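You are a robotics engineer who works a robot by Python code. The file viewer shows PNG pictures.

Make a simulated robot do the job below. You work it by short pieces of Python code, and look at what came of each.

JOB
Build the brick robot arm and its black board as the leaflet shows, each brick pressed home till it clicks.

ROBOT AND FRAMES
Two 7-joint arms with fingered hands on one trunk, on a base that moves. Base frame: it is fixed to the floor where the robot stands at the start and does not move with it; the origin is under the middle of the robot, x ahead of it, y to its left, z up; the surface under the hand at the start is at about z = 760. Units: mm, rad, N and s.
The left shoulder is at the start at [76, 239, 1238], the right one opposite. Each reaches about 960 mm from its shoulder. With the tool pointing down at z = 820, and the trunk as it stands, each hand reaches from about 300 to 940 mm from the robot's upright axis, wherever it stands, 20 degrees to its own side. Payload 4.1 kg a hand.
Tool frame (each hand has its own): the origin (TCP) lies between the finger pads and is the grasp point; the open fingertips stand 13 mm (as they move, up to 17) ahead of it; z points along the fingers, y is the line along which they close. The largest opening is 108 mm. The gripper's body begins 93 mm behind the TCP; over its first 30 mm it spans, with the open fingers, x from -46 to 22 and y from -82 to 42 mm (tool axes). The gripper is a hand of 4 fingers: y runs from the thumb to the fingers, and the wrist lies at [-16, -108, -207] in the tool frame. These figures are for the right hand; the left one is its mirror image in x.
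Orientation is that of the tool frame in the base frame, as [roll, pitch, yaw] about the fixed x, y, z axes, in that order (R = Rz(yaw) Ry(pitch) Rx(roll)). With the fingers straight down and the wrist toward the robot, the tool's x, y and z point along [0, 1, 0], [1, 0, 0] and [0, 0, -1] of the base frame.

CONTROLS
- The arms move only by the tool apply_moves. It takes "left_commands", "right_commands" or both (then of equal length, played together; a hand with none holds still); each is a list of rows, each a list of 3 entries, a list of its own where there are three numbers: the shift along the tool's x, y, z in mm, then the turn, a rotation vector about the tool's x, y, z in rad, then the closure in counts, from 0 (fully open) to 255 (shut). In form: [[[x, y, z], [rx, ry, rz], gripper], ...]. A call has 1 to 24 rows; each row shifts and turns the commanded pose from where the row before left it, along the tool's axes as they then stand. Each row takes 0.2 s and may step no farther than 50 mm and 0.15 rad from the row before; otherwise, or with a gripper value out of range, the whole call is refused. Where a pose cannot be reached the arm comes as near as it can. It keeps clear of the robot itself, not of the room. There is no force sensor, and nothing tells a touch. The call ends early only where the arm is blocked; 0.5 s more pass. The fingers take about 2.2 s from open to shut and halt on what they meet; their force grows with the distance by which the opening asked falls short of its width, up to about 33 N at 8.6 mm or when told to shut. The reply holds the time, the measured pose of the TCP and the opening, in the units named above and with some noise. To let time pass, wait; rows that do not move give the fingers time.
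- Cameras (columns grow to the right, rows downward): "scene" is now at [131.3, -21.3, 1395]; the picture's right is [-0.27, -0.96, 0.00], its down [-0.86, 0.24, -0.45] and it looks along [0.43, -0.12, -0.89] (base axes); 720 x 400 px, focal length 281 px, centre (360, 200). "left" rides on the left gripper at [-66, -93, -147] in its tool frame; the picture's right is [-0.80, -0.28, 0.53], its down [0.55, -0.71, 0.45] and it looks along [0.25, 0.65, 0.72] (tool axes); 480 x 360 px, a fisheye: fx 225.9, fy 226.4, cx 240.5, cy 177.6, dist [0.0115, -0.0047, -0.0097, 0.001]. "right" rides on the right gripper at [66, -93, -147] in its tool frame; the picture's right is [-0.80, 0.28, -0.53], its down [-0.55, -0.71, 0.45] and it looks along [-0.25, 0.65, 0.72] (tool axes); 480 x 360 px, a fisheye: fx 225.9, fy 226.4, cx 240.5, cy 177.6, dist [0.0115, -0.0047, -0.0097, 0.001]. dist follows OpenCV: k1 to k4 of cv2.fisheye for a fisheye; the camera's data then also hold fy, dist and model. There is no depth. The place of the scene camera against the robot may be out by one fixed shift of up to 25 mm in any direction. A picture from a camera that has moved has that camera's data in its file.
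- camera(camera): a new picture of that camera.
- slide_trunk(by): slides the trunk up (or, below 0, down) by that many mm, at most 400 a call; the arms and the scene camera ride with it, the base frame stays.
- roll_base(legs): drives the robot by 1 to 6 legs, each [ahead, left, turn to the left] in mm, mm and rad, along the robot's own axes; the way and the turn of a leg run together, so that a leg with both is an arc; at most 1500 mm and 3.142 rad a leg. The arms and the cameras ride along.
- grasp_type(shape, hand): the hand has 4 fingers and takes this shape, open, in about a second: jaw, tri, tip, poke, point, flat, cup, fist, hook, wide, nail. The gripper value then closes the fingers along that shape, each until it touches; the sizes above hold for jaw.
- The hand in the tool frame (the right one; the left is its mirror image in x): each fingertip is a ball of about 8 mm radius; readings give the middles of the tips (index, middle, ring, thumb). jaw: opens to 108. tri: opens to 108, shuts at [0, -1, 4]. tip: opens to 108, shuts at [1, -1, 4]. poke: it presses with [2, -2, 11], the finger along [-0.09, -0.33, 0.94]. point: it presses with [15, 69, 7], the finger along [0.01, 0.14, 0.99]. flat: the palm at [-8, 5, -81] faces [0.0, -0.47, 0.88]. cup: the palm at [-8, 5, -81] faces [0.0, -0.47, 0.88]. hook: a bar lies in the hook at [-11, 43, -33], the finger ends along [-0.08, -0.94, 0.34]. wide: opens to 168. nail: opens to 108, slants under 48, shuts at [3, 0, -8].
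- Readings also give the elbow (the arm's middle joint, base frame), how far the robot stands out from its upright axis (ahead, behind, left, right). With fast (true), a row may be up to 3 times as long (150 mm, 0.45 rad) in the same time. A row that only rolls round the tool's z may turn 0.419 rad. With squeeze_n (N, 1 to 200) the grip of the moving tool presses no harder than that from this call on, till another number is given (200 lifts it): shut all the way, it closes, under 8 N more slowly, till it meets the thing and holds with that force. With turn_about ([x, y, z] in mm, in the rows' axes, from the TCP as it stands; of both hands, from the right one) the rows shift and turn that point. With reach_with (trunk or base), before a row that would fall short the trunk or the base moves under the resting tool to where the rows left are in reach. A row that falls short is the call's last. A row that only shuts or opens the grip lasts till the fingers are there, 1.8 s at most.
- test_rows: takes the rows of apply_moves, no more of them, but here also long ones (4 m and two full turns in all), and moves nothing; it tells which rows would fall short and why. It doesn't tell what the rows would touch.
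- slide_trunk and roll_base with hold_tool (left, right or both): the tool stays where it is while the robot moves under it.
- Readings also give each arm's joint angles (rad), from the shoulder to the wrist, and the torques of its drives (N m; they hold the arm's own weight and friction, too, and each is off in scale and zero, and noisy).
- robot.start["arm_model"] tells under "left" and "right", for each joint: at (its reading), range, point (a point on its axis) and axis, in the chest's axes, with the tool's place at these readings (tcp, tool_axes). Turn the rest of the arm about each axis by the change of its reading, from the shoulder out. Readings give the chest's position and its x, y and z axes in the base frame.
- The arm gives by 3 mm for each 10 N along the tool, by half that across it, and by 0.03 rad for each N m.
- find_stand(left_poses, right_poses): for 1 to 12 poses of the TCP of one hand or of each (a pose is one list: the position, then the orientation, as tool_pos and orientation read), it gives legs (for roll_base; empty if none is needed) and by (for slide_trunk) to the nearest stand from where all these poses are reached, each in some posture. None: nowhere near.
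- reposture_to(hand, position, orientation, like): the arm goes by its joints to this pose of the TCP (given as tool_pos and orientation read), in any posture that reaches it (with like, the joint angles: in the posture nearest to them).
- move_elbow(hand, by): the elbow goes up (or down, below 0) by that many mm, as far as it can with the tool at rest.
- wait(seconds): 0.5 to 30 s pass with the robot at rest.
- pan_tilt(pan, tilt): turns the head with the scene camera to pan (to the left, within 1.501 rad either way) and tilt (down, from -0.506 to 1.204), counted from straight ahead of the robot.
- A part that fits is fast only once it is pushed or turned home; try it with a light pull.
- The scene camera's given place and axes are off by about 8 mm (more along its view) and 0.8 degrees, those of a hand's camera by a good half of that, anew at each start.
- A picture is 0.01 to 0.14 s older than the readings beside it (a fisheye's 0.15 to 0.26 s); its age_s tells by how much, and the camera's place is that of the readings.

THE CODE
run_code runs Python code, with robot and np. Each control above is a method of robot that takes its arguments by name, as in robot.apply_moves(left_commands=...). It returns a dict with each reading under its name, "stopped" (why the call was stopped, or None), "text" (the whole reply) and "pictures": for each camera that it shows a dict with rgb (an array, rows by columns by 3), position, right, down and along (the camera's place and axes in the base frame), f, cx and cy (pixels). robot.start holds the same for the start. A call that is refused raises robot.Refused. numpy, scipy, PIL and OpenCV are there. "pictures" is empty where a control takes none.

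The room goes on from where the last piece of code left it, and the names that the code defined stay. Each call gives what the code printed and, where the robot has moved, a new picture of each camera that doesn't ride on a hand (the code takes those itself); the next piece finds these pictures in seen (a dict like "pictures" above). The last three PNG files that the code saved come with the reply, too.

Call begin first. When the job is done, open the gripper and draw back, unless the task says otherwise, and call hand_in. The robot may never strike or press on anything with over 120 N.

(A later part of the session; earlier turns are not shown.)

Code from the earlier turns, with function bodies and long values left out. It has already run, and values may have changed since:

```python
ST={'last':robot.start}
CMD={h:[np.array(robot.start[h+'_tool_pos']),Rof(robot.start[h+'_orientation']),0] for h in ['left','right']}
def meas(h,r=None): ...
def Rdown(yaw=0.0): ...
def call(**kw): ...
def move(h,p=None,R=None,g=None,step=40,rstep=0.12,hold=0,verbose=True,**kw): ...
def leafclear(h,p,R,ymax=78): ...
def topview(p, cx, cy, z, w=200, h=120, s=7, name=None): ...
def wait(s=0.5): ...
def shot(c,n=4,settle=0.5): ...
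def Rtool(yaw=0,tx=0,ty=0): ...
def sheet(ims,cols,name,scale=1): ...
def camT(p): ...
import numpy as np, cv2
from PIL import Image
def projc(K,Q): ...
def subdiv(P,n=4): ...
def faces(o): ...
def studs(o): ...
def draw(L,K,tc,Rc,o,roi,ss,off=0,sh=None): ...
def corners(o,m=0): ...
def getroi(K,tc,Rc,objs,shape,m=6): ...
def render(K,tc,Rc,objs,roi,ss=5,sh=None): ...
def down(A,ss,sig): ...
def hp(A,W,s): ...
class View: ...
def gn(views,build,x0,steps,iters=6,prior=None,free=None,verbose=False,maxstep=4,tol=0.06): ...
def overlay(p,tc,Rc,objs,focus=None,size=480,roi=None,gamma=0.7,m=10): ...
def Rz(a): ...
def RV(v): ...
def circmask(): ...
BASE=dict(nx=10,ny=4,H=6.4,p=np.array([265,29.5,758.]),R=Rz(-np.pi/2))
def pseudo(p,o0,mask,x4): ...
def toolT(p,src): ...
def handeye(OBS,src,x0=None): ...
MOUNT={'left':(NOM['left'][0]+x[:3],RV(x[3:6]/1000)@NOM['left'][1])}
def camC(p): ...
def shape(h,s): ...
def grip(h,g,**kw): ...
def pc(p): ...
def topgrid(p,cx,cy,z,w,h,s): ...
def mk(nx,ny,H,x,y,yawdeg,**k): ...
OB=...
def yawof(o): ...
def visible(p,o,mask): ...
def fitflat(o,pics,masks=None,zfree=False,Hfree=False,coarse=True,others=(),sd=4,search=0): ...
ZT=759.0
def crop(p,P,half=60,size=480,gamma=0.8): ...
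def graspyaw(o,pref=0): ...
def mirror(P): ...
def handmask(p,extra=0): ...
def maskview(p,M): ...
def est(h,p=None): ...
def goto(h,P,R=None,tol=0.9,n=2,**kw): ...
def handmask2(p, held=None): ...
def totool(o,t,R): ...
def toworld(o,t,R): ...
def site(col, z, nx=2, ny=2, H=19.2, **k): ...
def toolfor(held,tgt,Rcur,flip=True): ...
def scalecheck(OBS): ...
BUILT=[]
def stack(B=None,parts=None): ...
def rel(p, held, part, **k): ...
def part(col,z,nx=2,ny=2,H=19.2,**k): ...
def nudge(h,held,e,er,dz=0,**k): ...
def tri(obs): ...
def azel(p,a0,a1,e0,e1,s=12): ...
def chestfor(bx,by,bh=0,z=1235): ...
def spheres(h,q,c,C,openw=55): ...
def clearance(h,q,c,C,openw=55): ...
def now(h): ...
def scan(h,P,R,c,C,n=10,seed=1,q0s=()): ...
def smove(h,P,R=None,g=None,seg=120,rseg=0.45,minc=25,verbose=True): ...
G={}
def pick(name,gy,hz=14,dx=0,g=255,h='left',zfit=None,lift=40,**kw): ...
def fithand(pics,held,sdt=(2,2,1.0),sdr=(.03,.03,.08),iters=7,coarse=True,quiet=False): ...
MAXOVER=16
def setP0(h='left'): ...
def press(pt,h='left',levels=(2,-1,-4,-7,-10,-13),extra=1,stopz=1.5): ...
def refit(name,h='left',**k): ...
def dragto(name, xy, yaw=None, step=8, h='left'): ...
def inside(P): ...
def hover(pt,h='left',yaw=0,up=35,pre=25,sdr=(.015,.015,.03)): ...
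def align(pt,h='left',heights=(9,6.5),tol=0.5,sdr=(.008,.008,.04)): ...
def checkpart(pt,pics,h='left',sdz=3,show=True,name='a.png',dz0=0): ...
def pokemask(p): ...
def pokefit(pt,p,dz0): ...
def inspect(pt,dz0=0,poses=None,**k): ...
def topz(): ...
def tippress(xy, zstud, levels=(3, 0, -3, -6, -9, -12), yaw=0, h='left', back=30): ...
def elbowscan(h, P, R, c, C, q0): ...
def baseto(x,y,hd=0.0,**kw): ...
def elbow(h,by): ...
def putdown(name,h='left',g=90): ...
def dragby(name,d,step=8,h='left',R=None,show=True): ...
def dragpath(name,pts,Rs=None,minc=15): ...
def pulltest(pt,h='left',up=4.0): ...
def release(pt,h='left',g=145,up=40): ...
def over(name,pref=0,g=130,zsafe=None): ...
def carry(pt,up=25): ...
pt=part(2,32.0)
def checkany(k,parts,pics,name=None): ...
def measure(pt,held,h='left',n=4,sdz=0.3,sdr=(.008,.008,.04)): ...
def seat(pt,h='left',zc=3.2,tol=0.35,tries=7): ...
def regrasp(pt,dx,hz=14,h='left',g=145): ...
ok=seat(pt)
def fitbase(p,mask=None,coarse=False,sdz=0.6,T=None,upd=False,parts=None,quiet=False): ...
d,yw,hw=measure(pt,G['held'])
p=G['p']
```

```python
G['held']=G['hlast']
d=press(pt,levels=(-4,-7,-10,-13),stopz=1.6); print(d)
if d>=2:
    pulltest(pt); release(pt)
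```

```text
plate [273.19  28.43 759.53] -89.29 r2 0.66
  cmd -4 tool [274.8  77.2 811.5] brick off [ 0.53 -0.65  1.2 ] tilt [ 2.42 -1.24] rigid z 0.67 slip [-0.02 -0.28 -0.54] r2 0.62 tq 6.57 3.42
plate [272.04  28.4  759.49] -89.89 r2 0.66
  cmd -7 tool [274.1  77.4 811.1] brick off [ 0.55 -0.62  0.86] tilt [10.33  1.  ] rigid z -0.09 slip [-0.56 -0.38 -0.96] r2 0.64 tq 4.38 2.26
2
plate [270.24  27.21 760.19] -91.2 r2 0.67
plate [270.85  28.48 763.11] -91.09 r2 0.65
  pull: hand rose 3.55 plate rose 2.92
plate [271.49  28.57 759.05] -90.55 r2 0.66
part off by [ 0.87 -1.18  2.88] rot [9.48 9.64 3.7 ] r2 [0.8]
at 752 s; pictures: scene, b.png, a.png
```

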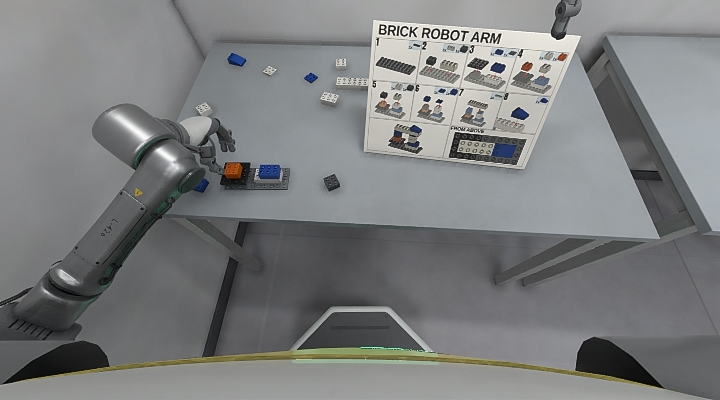

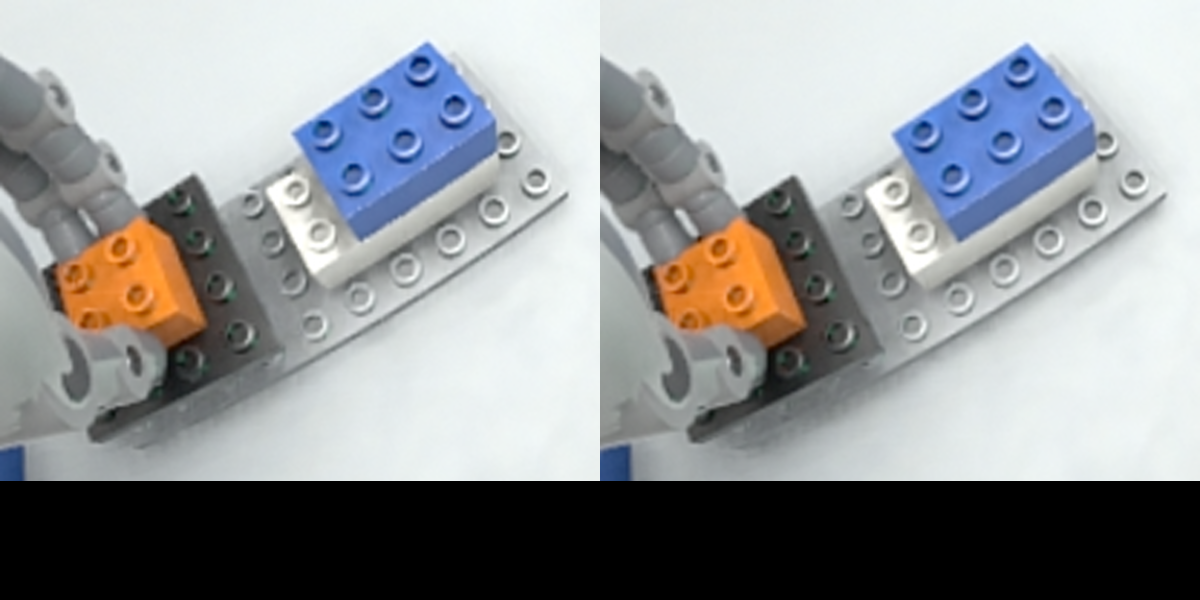

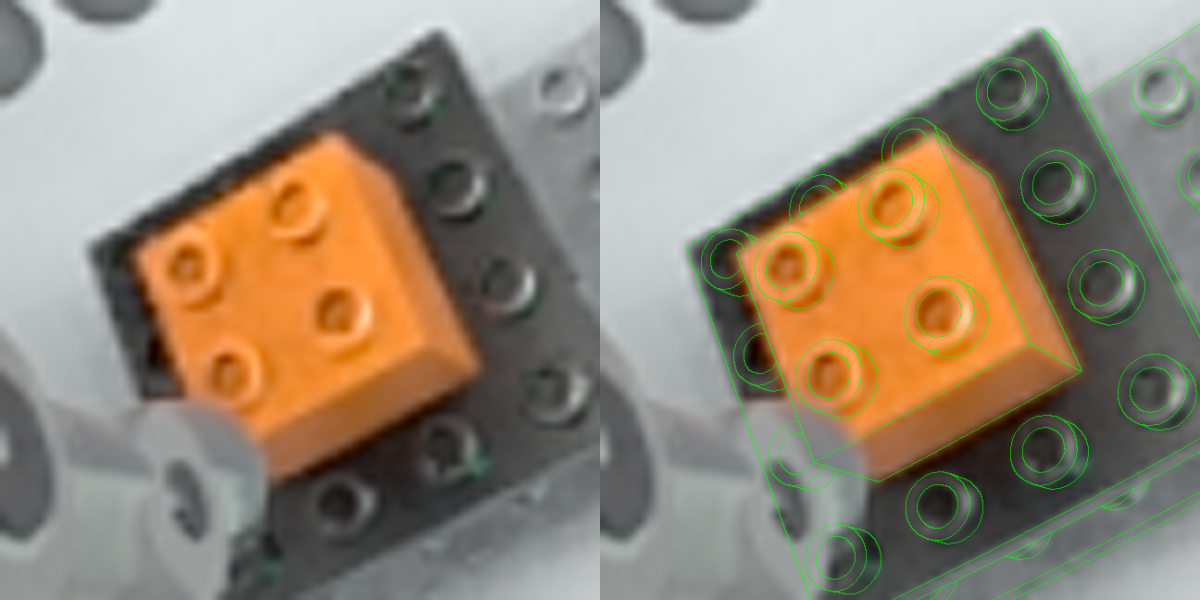

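```python
def wiggle(h='left',r=0.9,zc=2.0,n=8):
    c=G['P0']+[0,0,zc]; move(h,c,step=2,verbose=False); p0,R0,g=CMD[h]
    pts=[c+r*np.array([np.cos(a),np.sin(a),0]) for a in np.arange(n+1)*2*np.pi/n]+[c]; rows=[]; last=c
    for q in pts: rows+=[[[float(v) for v in R0.T@(q-last)],[0,0,0],int(g)],[[0,0,0],[0,0,0],int(g)]]; last=q
    r_=call(**{h+'_commands':rows}); assert not r_['bad']
def align(pt,h='left',heights=(9,6.0),tol=0.4,sdr=(.006,.006,.04)):
    held=G['held']; anchor=held; e,er,B,hw=rel(G['p'],held,pt,quiet=True); P_=[]
    for i in range(6):
        dz=heights[min(i,len(heights)-1)]
        nudge(h,held,e*([1,1,1] if i==0 else [.8,.8,1]),er*(1 if i==0 else np.array([.4,.4,.7])),dz=dz,step=10,verbose=False)
        p=shot(h); P_=(P_+[p])[-2:]; held=fithand(P_,anchor,sdt=(1.5,1.5,.1),sdr=sdr,coarse=False)
        e,er,B,hw=rel(p,held,pt,upd=True,quiet=True)
        if i>=len(heights)-1 and np.abs(e[:2]).max()<tol and abs(er[2])<0.01: break
    G.update(p=p,e=e,er=er,held=held); setP0(h)
    Image.fromarray(overlay(p,*camC(p),stack(B)+[hw],focus=[len(BUILT)+1],size=700,m=25)).save('a.png')
def hover(pt,h='left',yaw=0,up=25,pre=5,sdr=(.012,.012,.05)):
    held=G['held']; tg=toworld(pt,BASE['p'],BASE['R']); P,R=toolfor(held,tg,Rdown(yaw))
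    smove(h,P+[0,0,up+pre],R); move(h,P+[0,0,up],R,step=15,verbose=False)
    p=shot(h); G['held']=held=fithand([p],held,sdt=(1.5,1.5,.12),sdr=sdr)
    e,er,B,hw=rel(p,held,pt,coarse=True,upd=True); G.update(p=p,e=e,er=er)
def pick(name,gy,hz=14,dx=0,g=255,h='left',lift=40,**kw):
    o=OB[name]; p=shot(h)
    o2,s,r2=fitflat(o,[p],[handmask2(p)[1]],coarse=True); print('seen at',o2['p'],round(np.degrees(yawof(o2)),1),'moved',o2['p']-o['p'],r2)
    assert r2[0]>0.4 and np.linalg.norm(o2['p']-o['p'])<7
    OB[name]=o2; d=(yawof(o2)-gy+np.pi/4)%(np.pi/2)-np.pi/4; gy=gy+d; R=Rdown(gy)
    P=o2['p']+[0,0,hz+4]+R@np.array([dx,0,0])
    goto(h,P+[0,0,22],R); off=CMD[h][0]-(P+[0,0,22])
    move(h,P+off,step=10,verbose=False); pa=shot(h)
    grip(h,g,**kw); pb=shot(h); r=ST['last']; print('gap',r[h+'_finger_gap'],r[h+'_fingertips'])
    move(h,P+off+[0,0,lift],step=8,verbose=False); pl=shot(h); print('gap',ST['last'][h+'_finger_gap'])
    o3=dict(o2,p=np.r_[o2['p'][:2],ZT+0.4])
    h0=totool(o3,*toolT(pa,'both')); h0b=totool(o3,*toolT(pb,'both')); h0['p']=(h0['p']+h0b['p'])/2; print('expected',h0['p'])
    hb=fithand([pb],h0,sdt=(3,3,.15),sdr=(.006,.006,.1)); hl=fithand([pl],hb,sdt=(1,1,.12),sdr=(.01,.01,.03))
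    G.update(pa=pa,pb=pb,pl=pl,h0=h0,hb=hb,held=hl)
    sheet([overlay(q,*MOUNT[h],[o_],size=450) for q,o_ in ((pb,hb),(pl,hl))],2,'c.png')
    return hl
pt=part(7,44.8)
gy=over('w22b',pref=0.3); held=pick('w22b',gy,hz=13)
carry(pt)
```

```text
grasp yaw 42.68249059015786
left at [507.3 223.  820. ] {'leaf': 341, 'lwall': 100, 'fwall': 308, 'table': 116} q [0.625, 0.541, -0.353, 1.197, 0.134, -1.314, 1.059]
seen at [507.64 223.6  759.  ] 42.7 moved [0.7 0.1 0. ] [0.75]
left goto [507.64 223.6  798.  ] left over [ 0.54  1.07 -0.33] [ 3.52 -5.4  -0.38] cmd offset [-0.52  1.32 -1.16]
gap 20.2 [[-13.1, 16.0, 4.6], [6.8, 19.2, 3.5], [26.4, -7.5, -66.3], [1.3, -23.8, 4.1]]
gap 20.1
expected [-0.06  0.29 16.83]
in hand p [-0.09 -2.18 16.76] tilt [-8.41 -7.65] yaw 93.7 change [-0.17 -2.49 -0.07] [-2.24 10.99 63.38] r2 0.62
in hand p [ 0.05 -2.17 16.72] tilt [-6.99 -2.3 ] yaw 93.47 change [ 0.15  0.08 -0.04] [ 5.32 -1.44 -3.99] r2 0.62
left at [274.6  -3.5 853.6] {'leaf': 250, 'lwall': 155, 'fwall': 514, 'table': 146} q [0.194, 0.557, -0.562, 2.251, 0.133, -1.6, 0.846]
in hand p [-0.37 -2.12 16.69] tilt [-4.55 11.55] yaw 93.41 change [-0.39  0.24 -0.02] [13.85 -2.43 -1.08] r2 0.51
plate [271.32  28.68 758.69] -90.5 r2 0.7
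  brick must move [ -1.4    1.27 -26.15] turn(mrad) [  5.09 -18.16   3.27]
  brick must move [ -1.41   1.26 -26.13] turn(mrad) [  5.09 -18.16   3.33]
in hand p [-0.55 -2.24 16.64] tilt [ 0.75 16.24] yaw 93.66 change [-0.1  -0.07 -0.05] [ 4.69 -5.36  4.43] r2 0.57
  brick must move [ 0.37  1.18 -9.07] turn(mrad) [ 3.46 -0.89  2.43]
in hand p [-0.62 -2.36 16.59] tilt [ 2.63 20.04] yaw 93.68 change [-0.15 -0.13 -0.1 ] [ 8.5  -7.26  4.61] r2 0.58
  brick must move [ 0.59  0.62 -6.22] turn(mrad) [ 6.19 -4.01  2.29]
in hand p [-0.64 -2.39 16.54] tilt [ 2.29 19.79] yaw 93.64 change [-0.17 -0.16 -0.15] [ 8.24 -6.91  3.95] r2 0.58
  brick must move [-0.31  0.05 -5.54] turn(mrad) [ 5.49 -4.46  1.78]
at 776 s; pictures: scene, c.png, a.png
```

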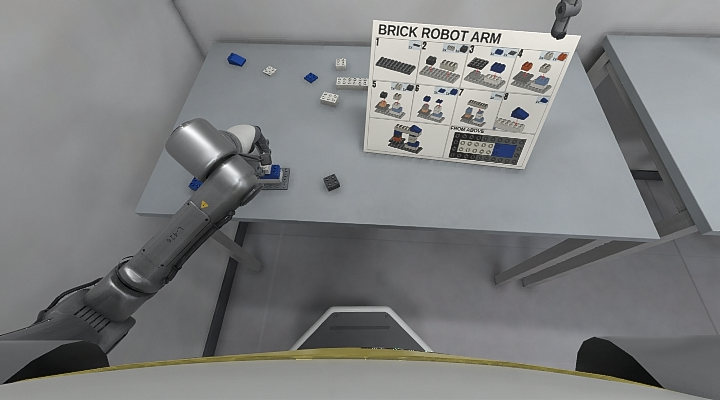

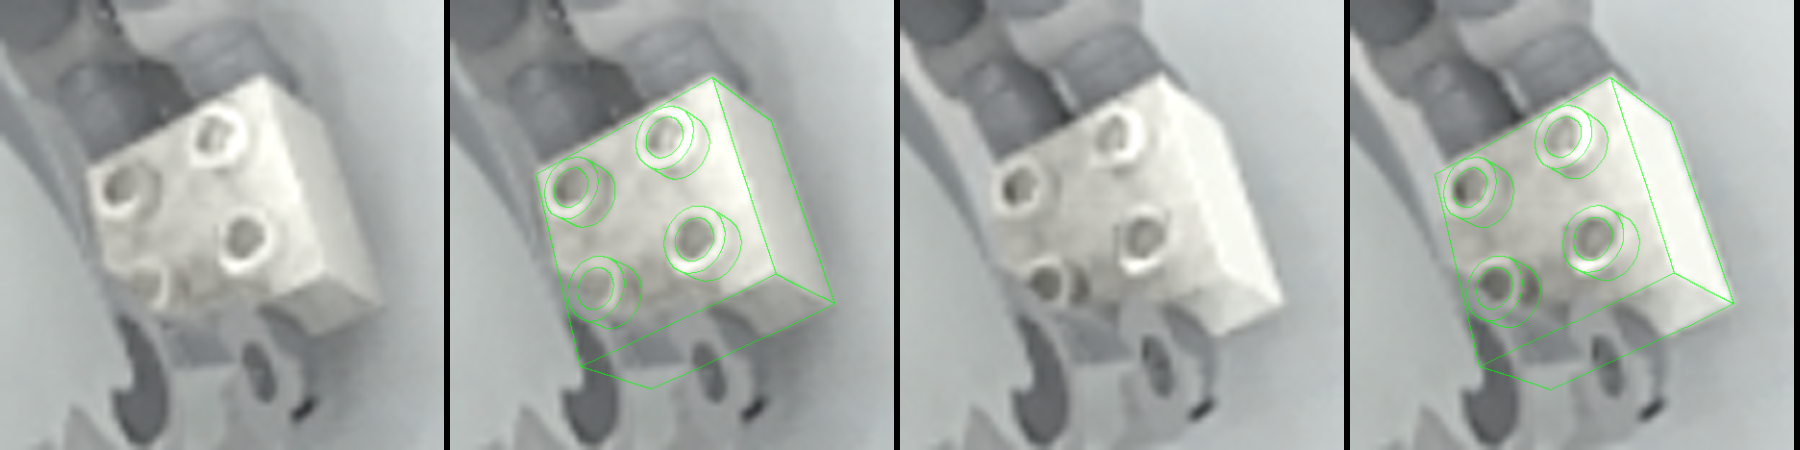

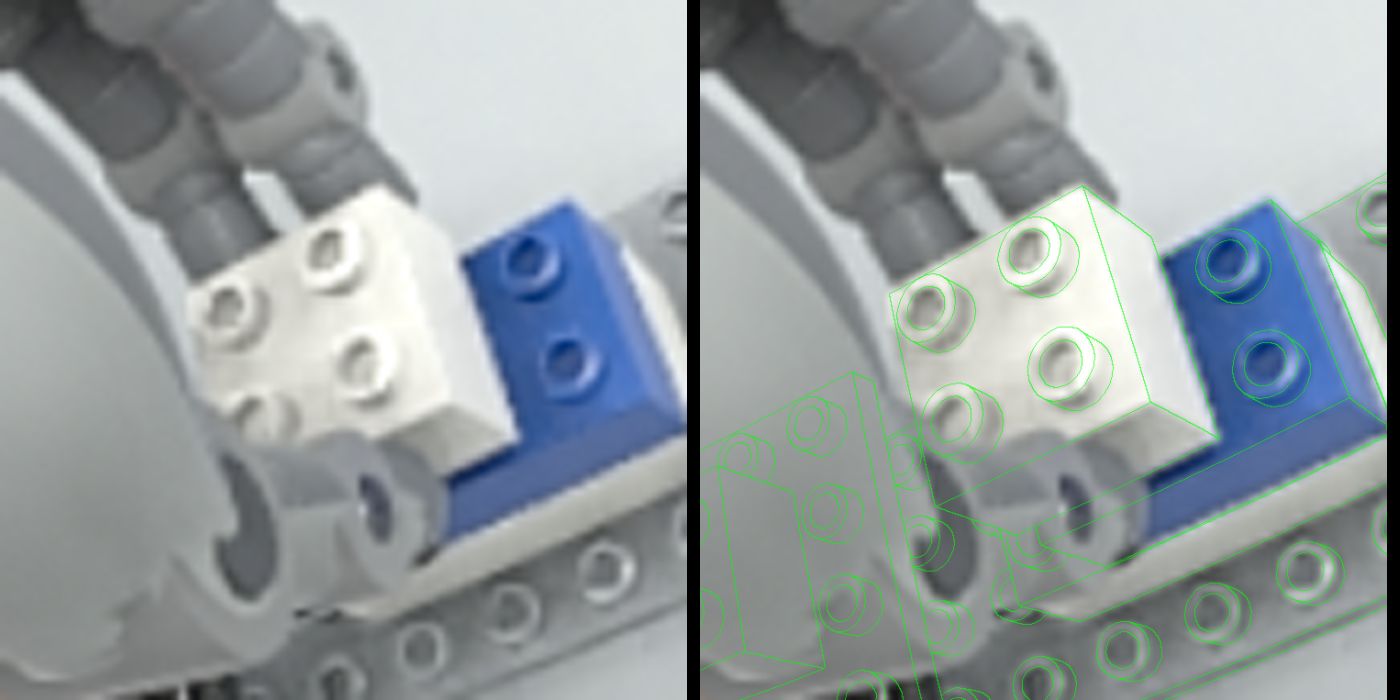

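```python
def press(pt,h='left',levels=(-1,-4,-7,-10,-13),extra=1,drop=1.8):
    held=G['held']; P0=G['P0']; done=0; z0=None; G['hlast']=held
    for zc in levels:
        assert zc>=-MAXOVER and (P0[2]+zc)>meas(h)[0][2]-MAXOVER-4
        move(h,P0+[0,0,zc],step=2.5,verbose=False); wait(0.5)
        d,yw,hw=measure(pt,G['hlast'],h,n=3,sdz=0.5,sdr=(.02,.02,.04)); r=ST['last']; p=G['p']
        # height with the sideways place taken as right: slide along the line of sight
        v=G['B']['R'].T@(toworld(hw,G['B']['p'],G['B']['R'])['p']-camC(p)[0]); v=v/v[2]; k=(d[:2]@v[:2])/(v[:2]@v[:2]); zs=d[2]-k; side=np.linalg.norm(d[:2]-k*v[:2])
        print('  cmd',zc,'tool z',round(toolT(p,'both')[0][2],1),'off',d,'height',round(zs,2),'side',round(side,2),'tilt',hw['R'][:2,2]*1000,'r2',round(G['r2'],2),round(G['r2b'],2),'tq',r[h+'_joint torques'][0],r[h+'_joint torques'][3])
        if zs<1.3 and zc<0: done+=1
        if done>extra and zc<=-10: break
        if np.abs(d[:2]).max()>2.0 or np.abs(hw['R'][:2,2]).max()>0.09: print('askew'); break
        if zc<=-10 and not done: print('no drop'); break
    Image.fromarray(overlay(p,*camC(p),stack(G['B'],BUILT+[pt]),focus=[len(BUILT)+1],size=700,m=25)).save('c.png')
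    return done
def finish(pt,**k):
    wiggle(); d=press(pt,**k); print('done',d)
    if d>=2: pulltest(pt); release(pt)
    else: move('left',G['P0']+[0,0,2],step=4)
finish(pt)
```

```text
cmd -1 tool z 823.8 off [ 0.62 -0.39  3.95] height 2.93 side 0.24 tilt [-4.54  1.72] r2 0.59 0.73 tq 7.46 3.36
  cmd -4 tool z 821.6 off [ 0.59 -0.45  1.64] height 0.58 side 0.18 tilt [ 1.92 -6.95] r2 0.6 0.74 tq 6.57 2.85
  cmd -7 tool z 820.8 off [ 0.68 -0.65  1.54] height 0.17 side 0.12 tilt [6.19 4.39] r2 0.64 0.75 tq 5.58 1.54
  cmd -10 tool z 819.1 off [ 0.47 -0.73  1.34] height 0.08 side 0.1 tilt [5.24 7.46] r2 0.63 0.73 tq 3.76 0.52
done 3
plate [269.14  29.99 759.03] -89.64 r2 0.67
plate [270.17  28.82 761.43] -89.58 r2 0.68
  pull: hand rose 3.72 plate rose 2.39
plate [269.83  28.73 759.96] -89.91 r2 0.67
part off by [ 0.37 -0.41  0.94] rot [-6.38 -1.76  1.64] r2 [0.87]
at 797 s; pictures: scene, c.png, b.png, a.png
```

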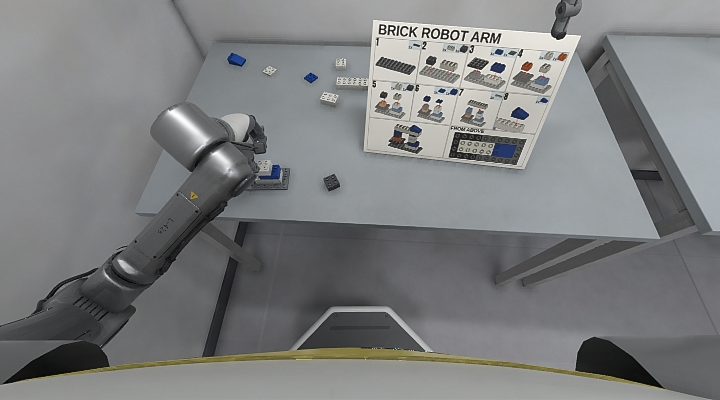

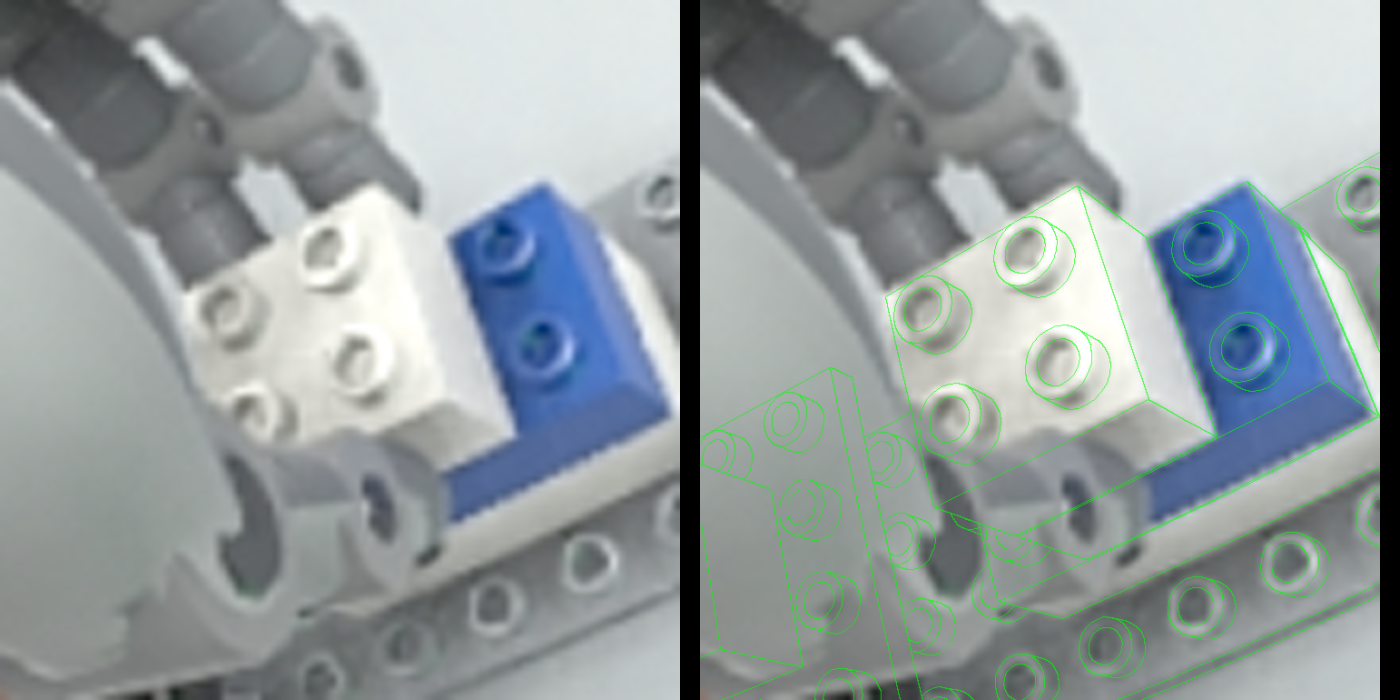

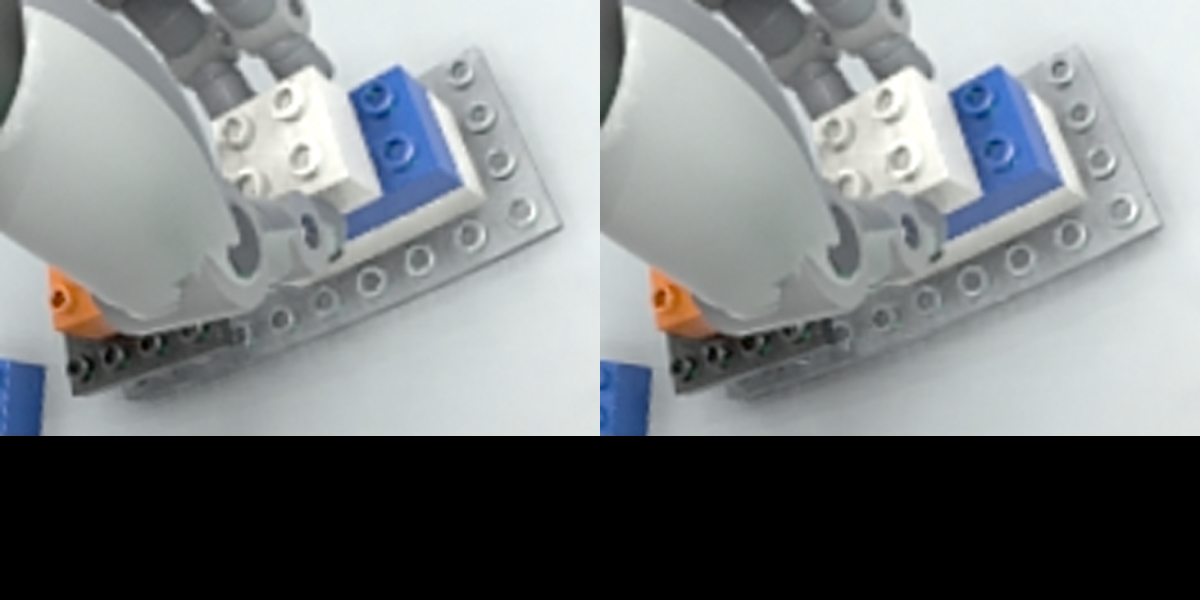

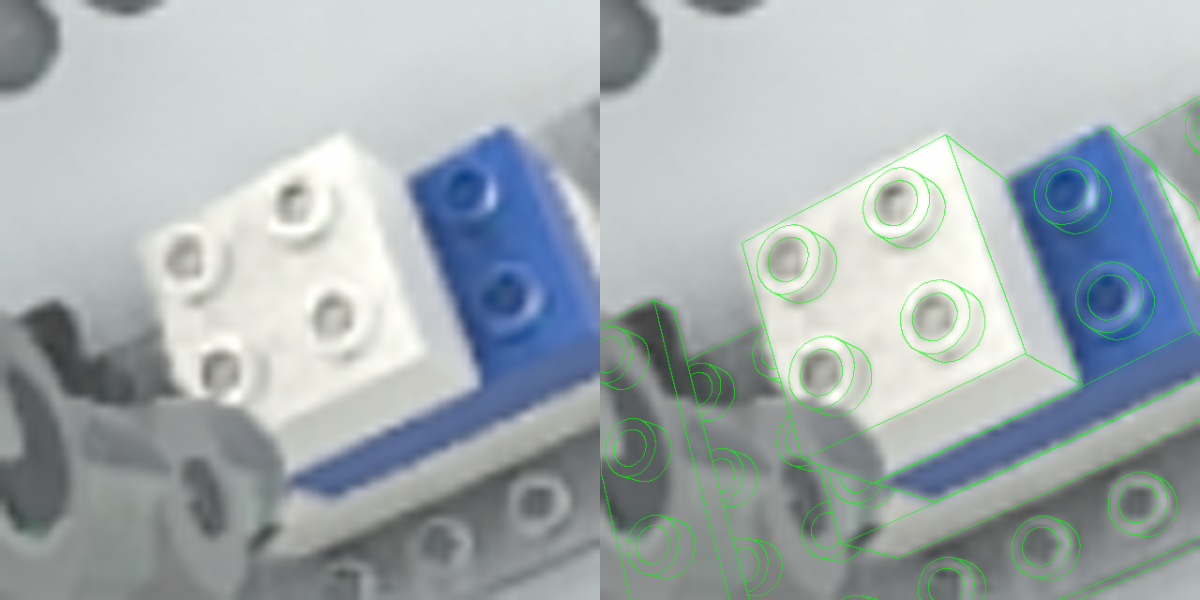

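```python
pt=part(2,51.2)
gy=over('dg2',pref=0.3); held=pick('dg2',gy,hz=13)
carry(pt)
```

```text
grasp yaw 25.44716221799086
left at [ 252.2 -165.7  821. ] {'leaf': 125, 'lwall': 346, 'fwall': 533, 'table': 116} q [0.236, 0.054, -0.805, 1.948, -0.442, -1.854, 1.148]
seen at [ 252.95 -163.04  759.  ] 25.6 moved [0.23 0.37 0.  ] [0.84]
left goto [ 252.95 -163.04  798.  ] left over [ 0.09 -0.38 -0.02] [-1.21  2.97  1.62] cmd offset [ 0.36  1.85 -2.  ]
gap 24.8 [[-7.7, 21.8, 4.0], [8.9, 21.1, 3.3], [27.0, -7.9, -65.8], [1.1, -20.1, 2.9]]
gap 24.1
expected [-0.36 -0.54 16.13]
in hand p [-0.6   0.56 15.99] tilt [-6.07  7.07] yaw 88.88 change [-0.32  1.16 -0.14] [  4.12   6.12 -17.29] r2 0.64
in hand p [-1.3   0.26 15.95] tilt [3.11 8.23] yaw 91.32 change [-0.58 -0.29 -0.04] [ 1.22 -9.51 42.54] r2 0.61
left at [268.7  76.7 855.6] {'leaf': 328, 'lwall': 162, 'fwall': 522, 'table': 151} q [0.066, 0.513, -0.272, 2.257, 0.22, -1.543, 0.548]
in hand p [-0.63  0.24 15.94] tilt [-6.62  8.76] yaw 88.95 change [ 0.54 -0.01 -0.02] [  0.46  10.09 -41.42] r2 0.36
plate [269.66  28.99 759.82] -89.97 r2 0.67
  brick must move [  0.43   0.52 -24.26] turn(mrad) [-10.75  -2.96 -41.3 ]
  brick must move [  0.4    0.53 -24.2 ] turn(mrad) [-10.75  -2.96 -41.31]
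in hand p [-0.51  0.27 15.91] tilt [-10.99   9.22] yaw 88.92 change [ 0.06  0.03 -0.02] [ 0.45  4.38 -0.47] r2 0.43
  brick must move [ -0.8    0.66 -10.19] turn(mrad) [-2.45 -1.   -3.  ]
in hand p [-0.43  0.18 15.89] tilt [-15.43  11.56] yaw 88.88 change [ 0.08 -0.02 -0.04] [ 2.78  8.82 -1.15] r2 0.45
  brick must move [-0.18 -0.39 -5.88] turn(mrad) [-7.06 -2.85 -4.35]
at 818 s; pictures: scene, c.png, a.png
```

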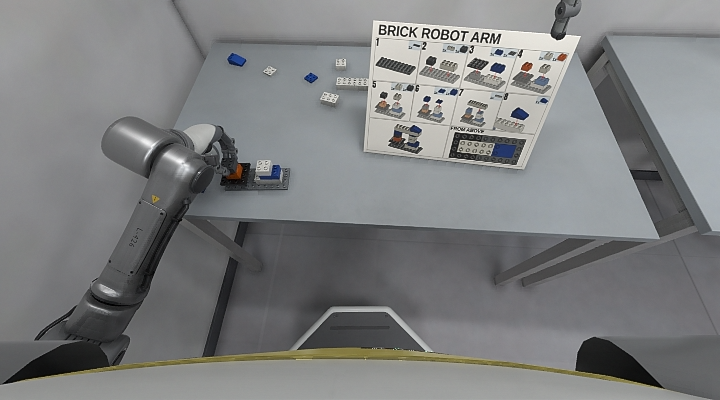

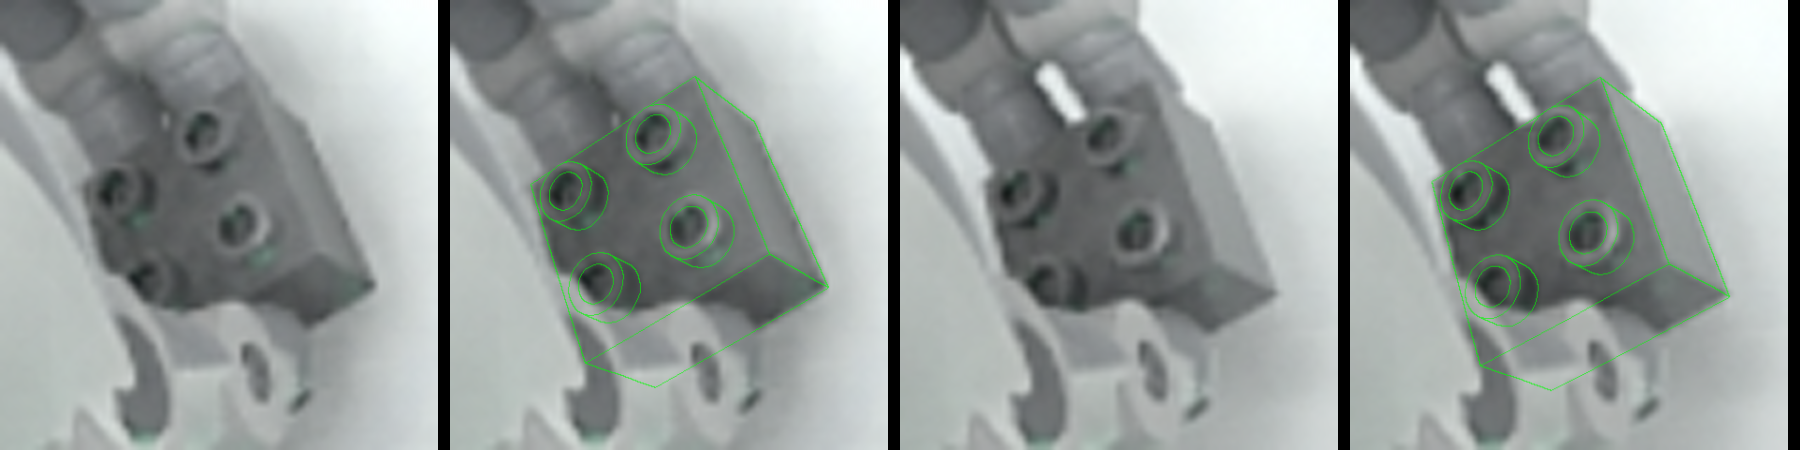

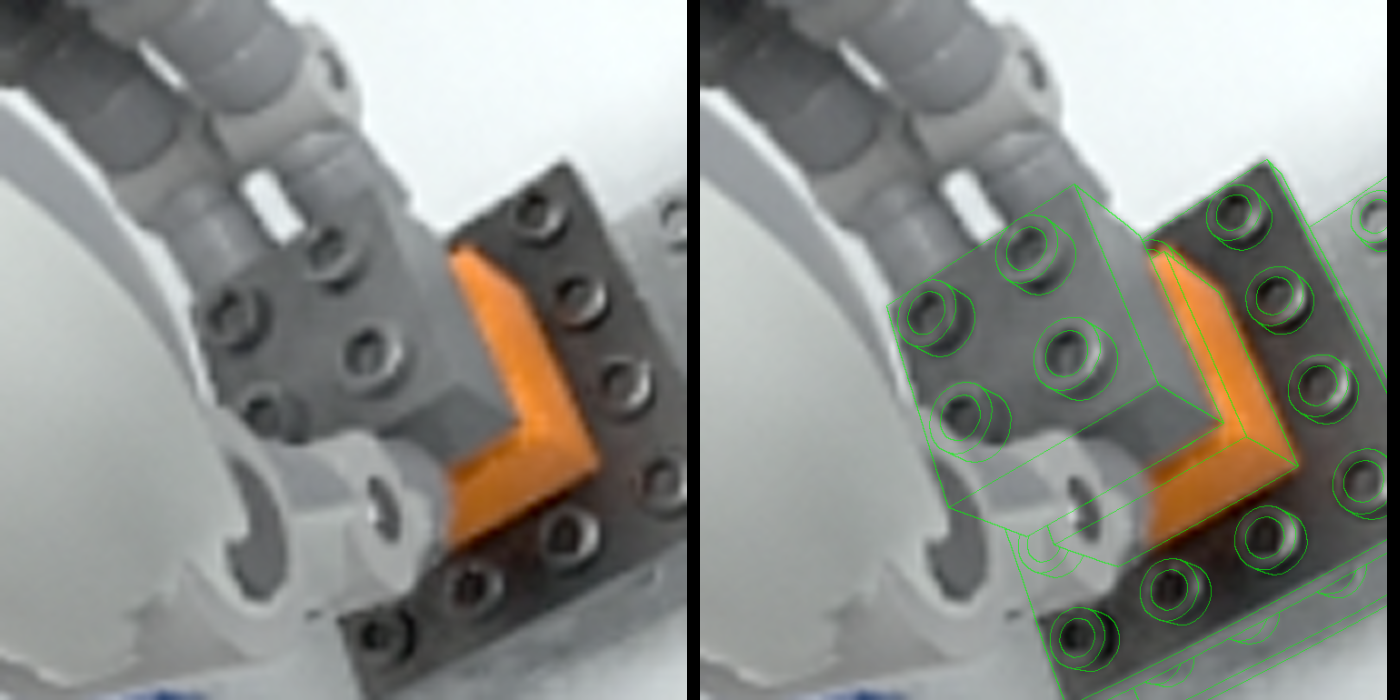

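```python
finish(pt)
```

```text
cmd -1 tool z 828.9 off [-0.5   0.31  2.34] height 3.13 side 0.22 tilt [13.15  6.78] r2 0.51 0.7 tq 5.83 3.38
  cmd -4 tool z 827.1 off [-0.33  0.32  1.01] height 1.68 side 0.08 tilt [9.47 4.32] r2 0.52 0.69 tq 5.34 3.52
  cmd -7 tool z 825.7 off [-0.47  0.71 -0.71] height 0.53 side 0.04 tilt [18.37 -5.03] r2 0.53 0.7 tq 5.32 2.37
  cmd -10 tool z 825.3 off [-0.65  0.78 -1.09] height 0.39 side 0.06 tilt [20.21 -3.11] r2 0.44 0.69 tq 3.56 0.9
done 2
plate [268.39  28.33 759.55] -91.1 r2 0.69
plate [267.98  29.56 764.74] -90.9 r2 0.61
  pull: hand rose 6.02 plate rose 5.19
plate [267.83  28.32 759.6 ] -91.43 r2 0.68
part off by [-0.09 -0.03  0.24] rot [ 6.75 16.03  1.04] r2 [0.82]
at 840 s; pictures: scene, c.png, b.png, a.png
```

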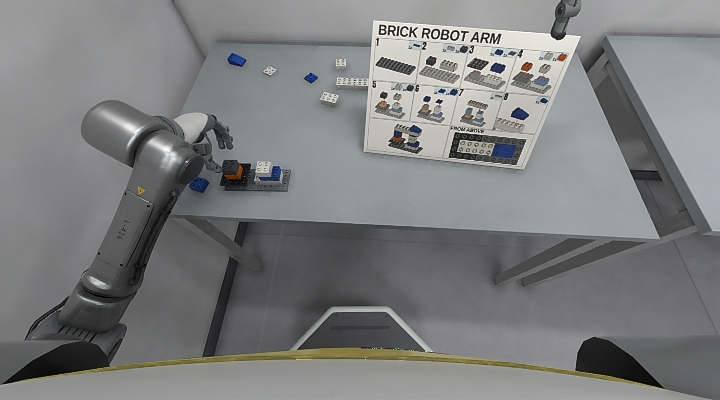

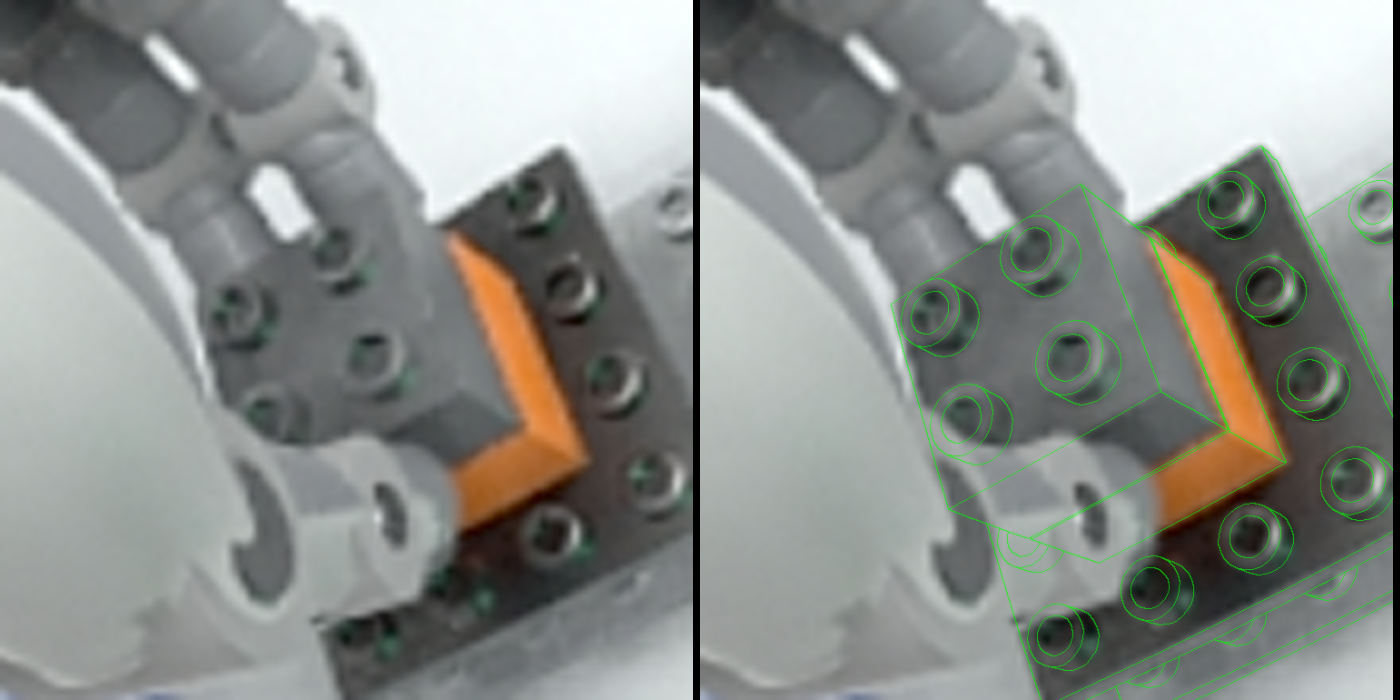

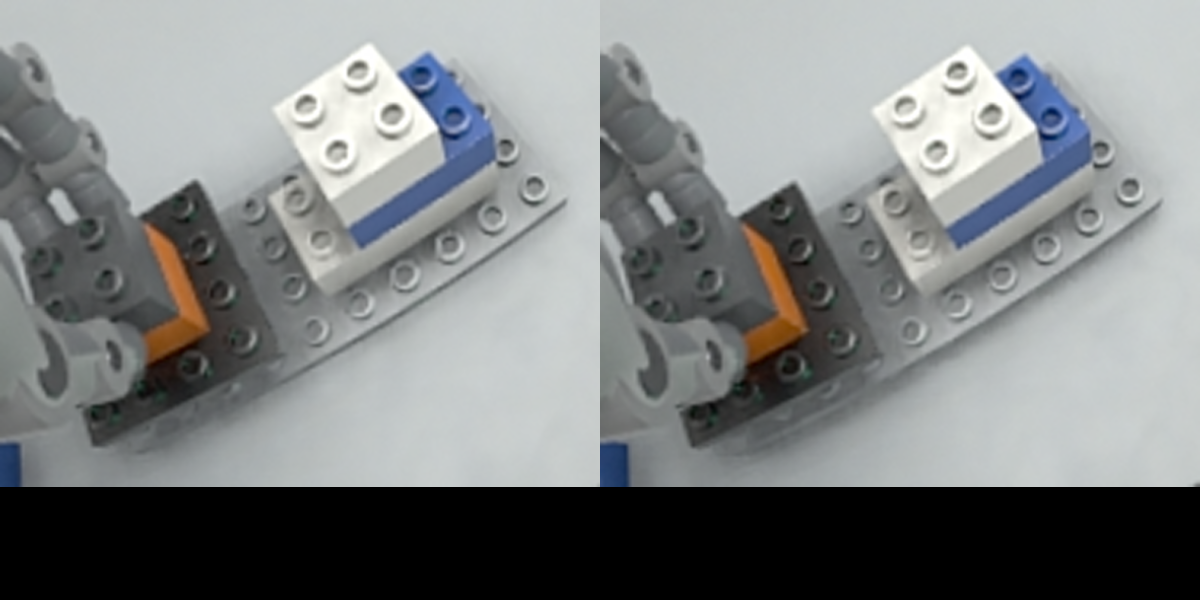

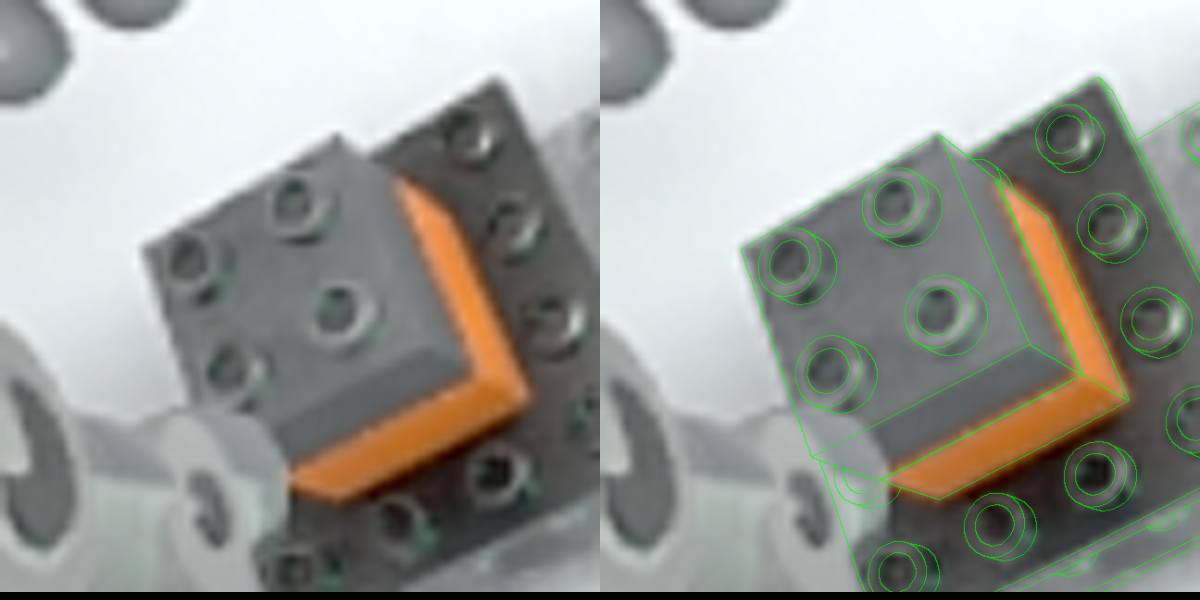

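```python
_clear0=clearance
def clearance(h,q,c,C,openw=55):
    d=_clear0(h,q,c,C,openw); S=spheres(h,q,c,C,openw)[:-7]; Q=(S[:,:3]-BASE['p'])@BASE['R']; top=max(o['p'][2]+o['H'] for o in BUILT)+5
    e=np.maximum(np.abs(Q-[0,0,top/2])-[80,32,top/2],0); d['model']=int((np.linalg.norm(e,axis=1)-S[:,3]).min()); return d
pt=part(7,64.0)
smove('left',[330,30,910],Rdown(0),g=130)
smove('left',[480,-20,910],Rdown(-0.6))
baseto(-70,-250,0,hold_tool='left')
gy=graspyaw(OB['w22a'],-1.5)
smove('left',[650,-120,880],Rdown(gy),seg=60,rseg=0.25,minc=40)
smove('left',np.r_[OB['w22a']['p'][:2],818],seg=50,minc=40)
held=pick('w22a',gy,hz=13,lift=50)
smove('left',[640,-100,900],seg=60,minc=40)
smove('left',[480,0,915],Rdown(0),seg=60,rseg=0.3,minc=40)
baseto(-260,-230,0,hold_tool='left')
carry(pt)
```

```text
left at [330.3  27.2 911.7] {'leaf': 275, 'lwall': 183, 'fwall': 457, 'table': 173, 'model': 176} q [0.323, 0.468, -0.326, 2.178, 0.262, -1.705, 0.597]
left at [480.4 -22.3 910. ] {'leaf': 204, 'lwall': 186, 'fwall': 300, 'table': 181, 'model': 151} q [0.681, 0.504, -0.375, 1.621, 0.759, -1.372, 0.014]
base [-63.2, -247.9, -0.002] None L [482.4, -22.1, 910.6] R [474.2, -501.7, 1169.8]
    {'leaf': 205, 'lwall': 139, 'fwall': 299, 'table': 123, 'model': 107} {'leaf': 141, 'lwall': 795, 'fwall': 280, 'table': 443, 'model': 577} []
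left at [ 651.  -121.3  878. ] {'leaf': 168, 'lwall': 230, 'fwall': 120, 'table': 175, 'model': 159} q [0.895, 0.475, -0.511, 1.257, 1.365, -1.471, -0.958]
left at [ 697.1 -175.4  817.9] {'leaf': 164, 'lwall': 322, 'fwall': 71, 'table': 115, 'model': 202} q [1.079, 0.253, -0.565, 0.696, 1.353, -1.321, -1.227]
seen at [ 697.74 -174.82  759.  ] 0.5 moved [1.67 0.3  0.  ] [0.76]
left goto [ 697.74 -174.82  798.  ] left over [0.33 0.06 1.54] [-0.74 -1.77  0.03] cmd offset [-2.94  1.57 -1.16]
STOPPED: None ['left hand out of reach, approached as far as the arm can: row 2 (row 2: the arm is stretched; short by 7.0 mm and 0.0 rad)']
Traceback (most recent call last):
  File "code94", line 13, in <module>
    held=pick('w22a',gy,hz=13,lift=50)
  File "code90", line 29, in pick
    move(h,P+off,step=10,verbose=False); pa=shot(h)
    ~~~~^^^^^^^^^^^^^^^^^^^^^^^^^^^^^^^
  File "code5", line 41, in move
    CMD[h]=[*meas(h),g]; raise RuntimeError('move fell short at %s'%meas(h)[0])
                         ^^^^^^^^^^^^^^^^^^^^^^^^^^^^^^^^^^^^^^^^^^^^^^^^^^^^^^
RuntimeError: move fell short at [ 698.4 -173.6  789.5]
at 861 s; pictures: scene
```

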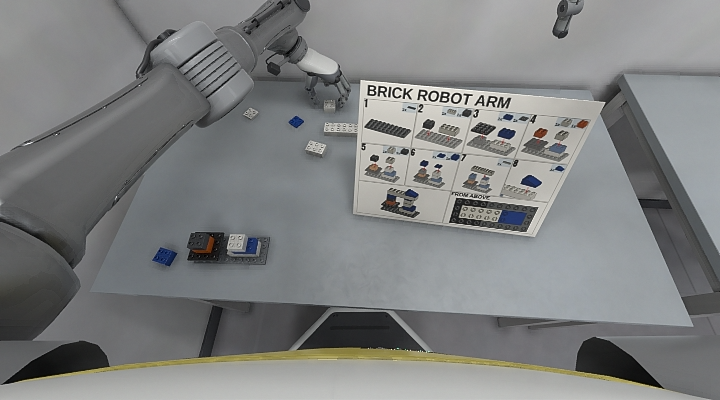

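```python
move('left',CMD['left'][0]+[0,0,35],step=12)
baseto(10,-250,0,hold_tool='left')
smove('left',np.r_[OB['w22a']['p'][:2],818],Rdown(gy),seg=50,minc=40)
held=pick('w22a',gy,hz=13,lift=50)
smove('left',[640,-100,900],seg=60,minc=40)
baseto(-90,-250,0,hold_tool='left')
smove('left',[480,0,915],Rdown(0),seg=60,rseg=0.3,minc=40)
baseto(-260,-230,0,hold_tool='left')
carry(pt)
```

```text
left at [ 695.8 -178.3  824.8] err [-2.6 -4.7  0.3] rot [-0. -3. -9.] gap 51.7 t 861.9
base [-63.3, -247.9, -0.002] None L [697.2, -172.9, 822.9] R [475.6, -504.1, 1168.6]
    {'leaf': 143, 'lwall': 319, 'fwall': 68, 'table': 119, 'model': 286} {'leaf': 141, 'lwall': 796, 'fwall': 279, 'table': 440, 'model': 574} ['cut short: leg 1']
left at [ 698.4 -174.6  818.1] {'leaf': 142, 'lwall': 319, 'fwall': 68, 'table': 114, 'model': 282} q [1.358, 0.099, -0.942, 0.017, 1.876, -1.269, -1.607]
seen at [ 697.24 -174.47  759.  ] 0.5 moved [-0.5   0.35  0.  ] [0.78]
left goto [ 697.24 -174.47  798.  ] left over [-0.83  0.84 -0.54] [-0.92 -1.29 -3.  ] cmd offset [ 0.69 -0.46 -0.91]
STOPPED: None ['left hand out of reach, approached as far as the arm can: row 2 (row 2: the arm is stretched; short by 5.0 mm and 0.0 rad)']
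Traceback (most recent call last):
  File "code95", line 5, in <module>
    held=pick('w22a',gy,hz=13,lift=50)
  File "code90", line 29, in pick
    move(h,P+off,step=10,verbose=False); pa=shot(h)
    ~~~~^^^^^^^^^^^^^^^^^^^^^^^^^^^^^^^
  File "code5", line 41, in move
    CMD[h]=[*meas(h),g]; raise RuntimeError('move fell short at %s'%meas(h)[0])
                         ^^^^^^^^^^^^^^^^^^^^^^^^^^^^^^^^^^^^^^^^^^^^^^^^^^^^^^
RuntimeError: move fell short at [ 699.2 -174.5  787.1]
at 867 s; pictures: scene
```

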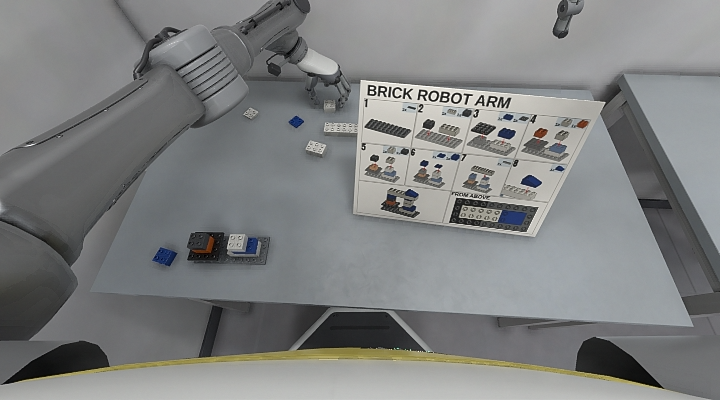

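```python
move('left',CMD['left'][0]+[-8,0,35],step=12); print(now('left'))
smove('left',[600,-130,860],seg=30,minc=40); print(ST['last']['left_elbow'])
r=baseto(10,-250,0); assert ST['last']['robot x, y, heading'][0]>0
smove('left',np.r_[OB['w22a']['p'][:2],818],Rdown(gy),seg=50,minc=40); print(ST['last']['left_elbow'])
held=pick('w22a',gy,hz=13,lift=50)
```

```text
left at [ 691.  -174.4  824.4] err [-0.2  0.1  2.3] rot [-1.99 -1.02  0.  ] gap 51.7 t 869.0
{'leaf': 160, 'lwall': 291, 'fwall': 78, 'table': 119, 'model': 208}
left at [ 597.7 -128.9  862.2] {'leaf': 121, 'lwall': 166, 'fwall': 175, 'table': 156, 'model': 175} q [0.869, 0.675, -0.787, 1.538, 1.515, -1.239, -0.785]
[315.7, 162.4, 1065.8]
base [8.1, -248.6, -0.001] None L [669.3, -131.7, 862.6] R [549.2, -504.2, 1169.2]
    {'leaf': 177, 'lwall': 162, 'fwall': 102, 'table': 158, 'model': 192} {'leaf': 147, 'lwall': 794, 'fwall': 207, 'table': 432, 'model': 557} []
left at [ 698.9 -173.8  817.8] {'leaf': 165, 'lwall': 221, 'fwall': 67, 'table': 112, 'model': 184} q [0.916, 0.52, -0.833, 1.304, 1.48, -1.194, -0.876]
[412.5, 104.0, 1052.2]
seen at [ 698.31 -176.33  759.  ] 0.5 moved [ 1.07 -1.86  0.  ] [0.71]
left goto [ 698.31 -176.33  798.  ] left over [-0.53 -0.66  0.41] [-1.15 -1.02 -3.36] cmd offset [-1.07 -0.35  0.65]
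gap 18.9 [[-6.0, 17.2, 6.1], [8.0, 17.1, 3.1], [26.2, -7.1, -65.9], [1.7, -24.7, 2.8]]
gap 18.9
expected [ 0.61 -0.28 16.29]
in hand p [-1.2  -2.73 16.29] tilt [-6.6   6.11] yaw 3.1 change [-1.89 -2.35  0.  ] [ 7.65  5.88 51.52] r2 0.69
in hand p [-0.14 -2.95 16.26] tilt [-26.19   3.7 ] yaw 0.23 change [ 0.8  -0.26 -0.03] [ -3.23  19.84 -50.11] r2 0.63
at 886 s; pictures: scene, c.png
```

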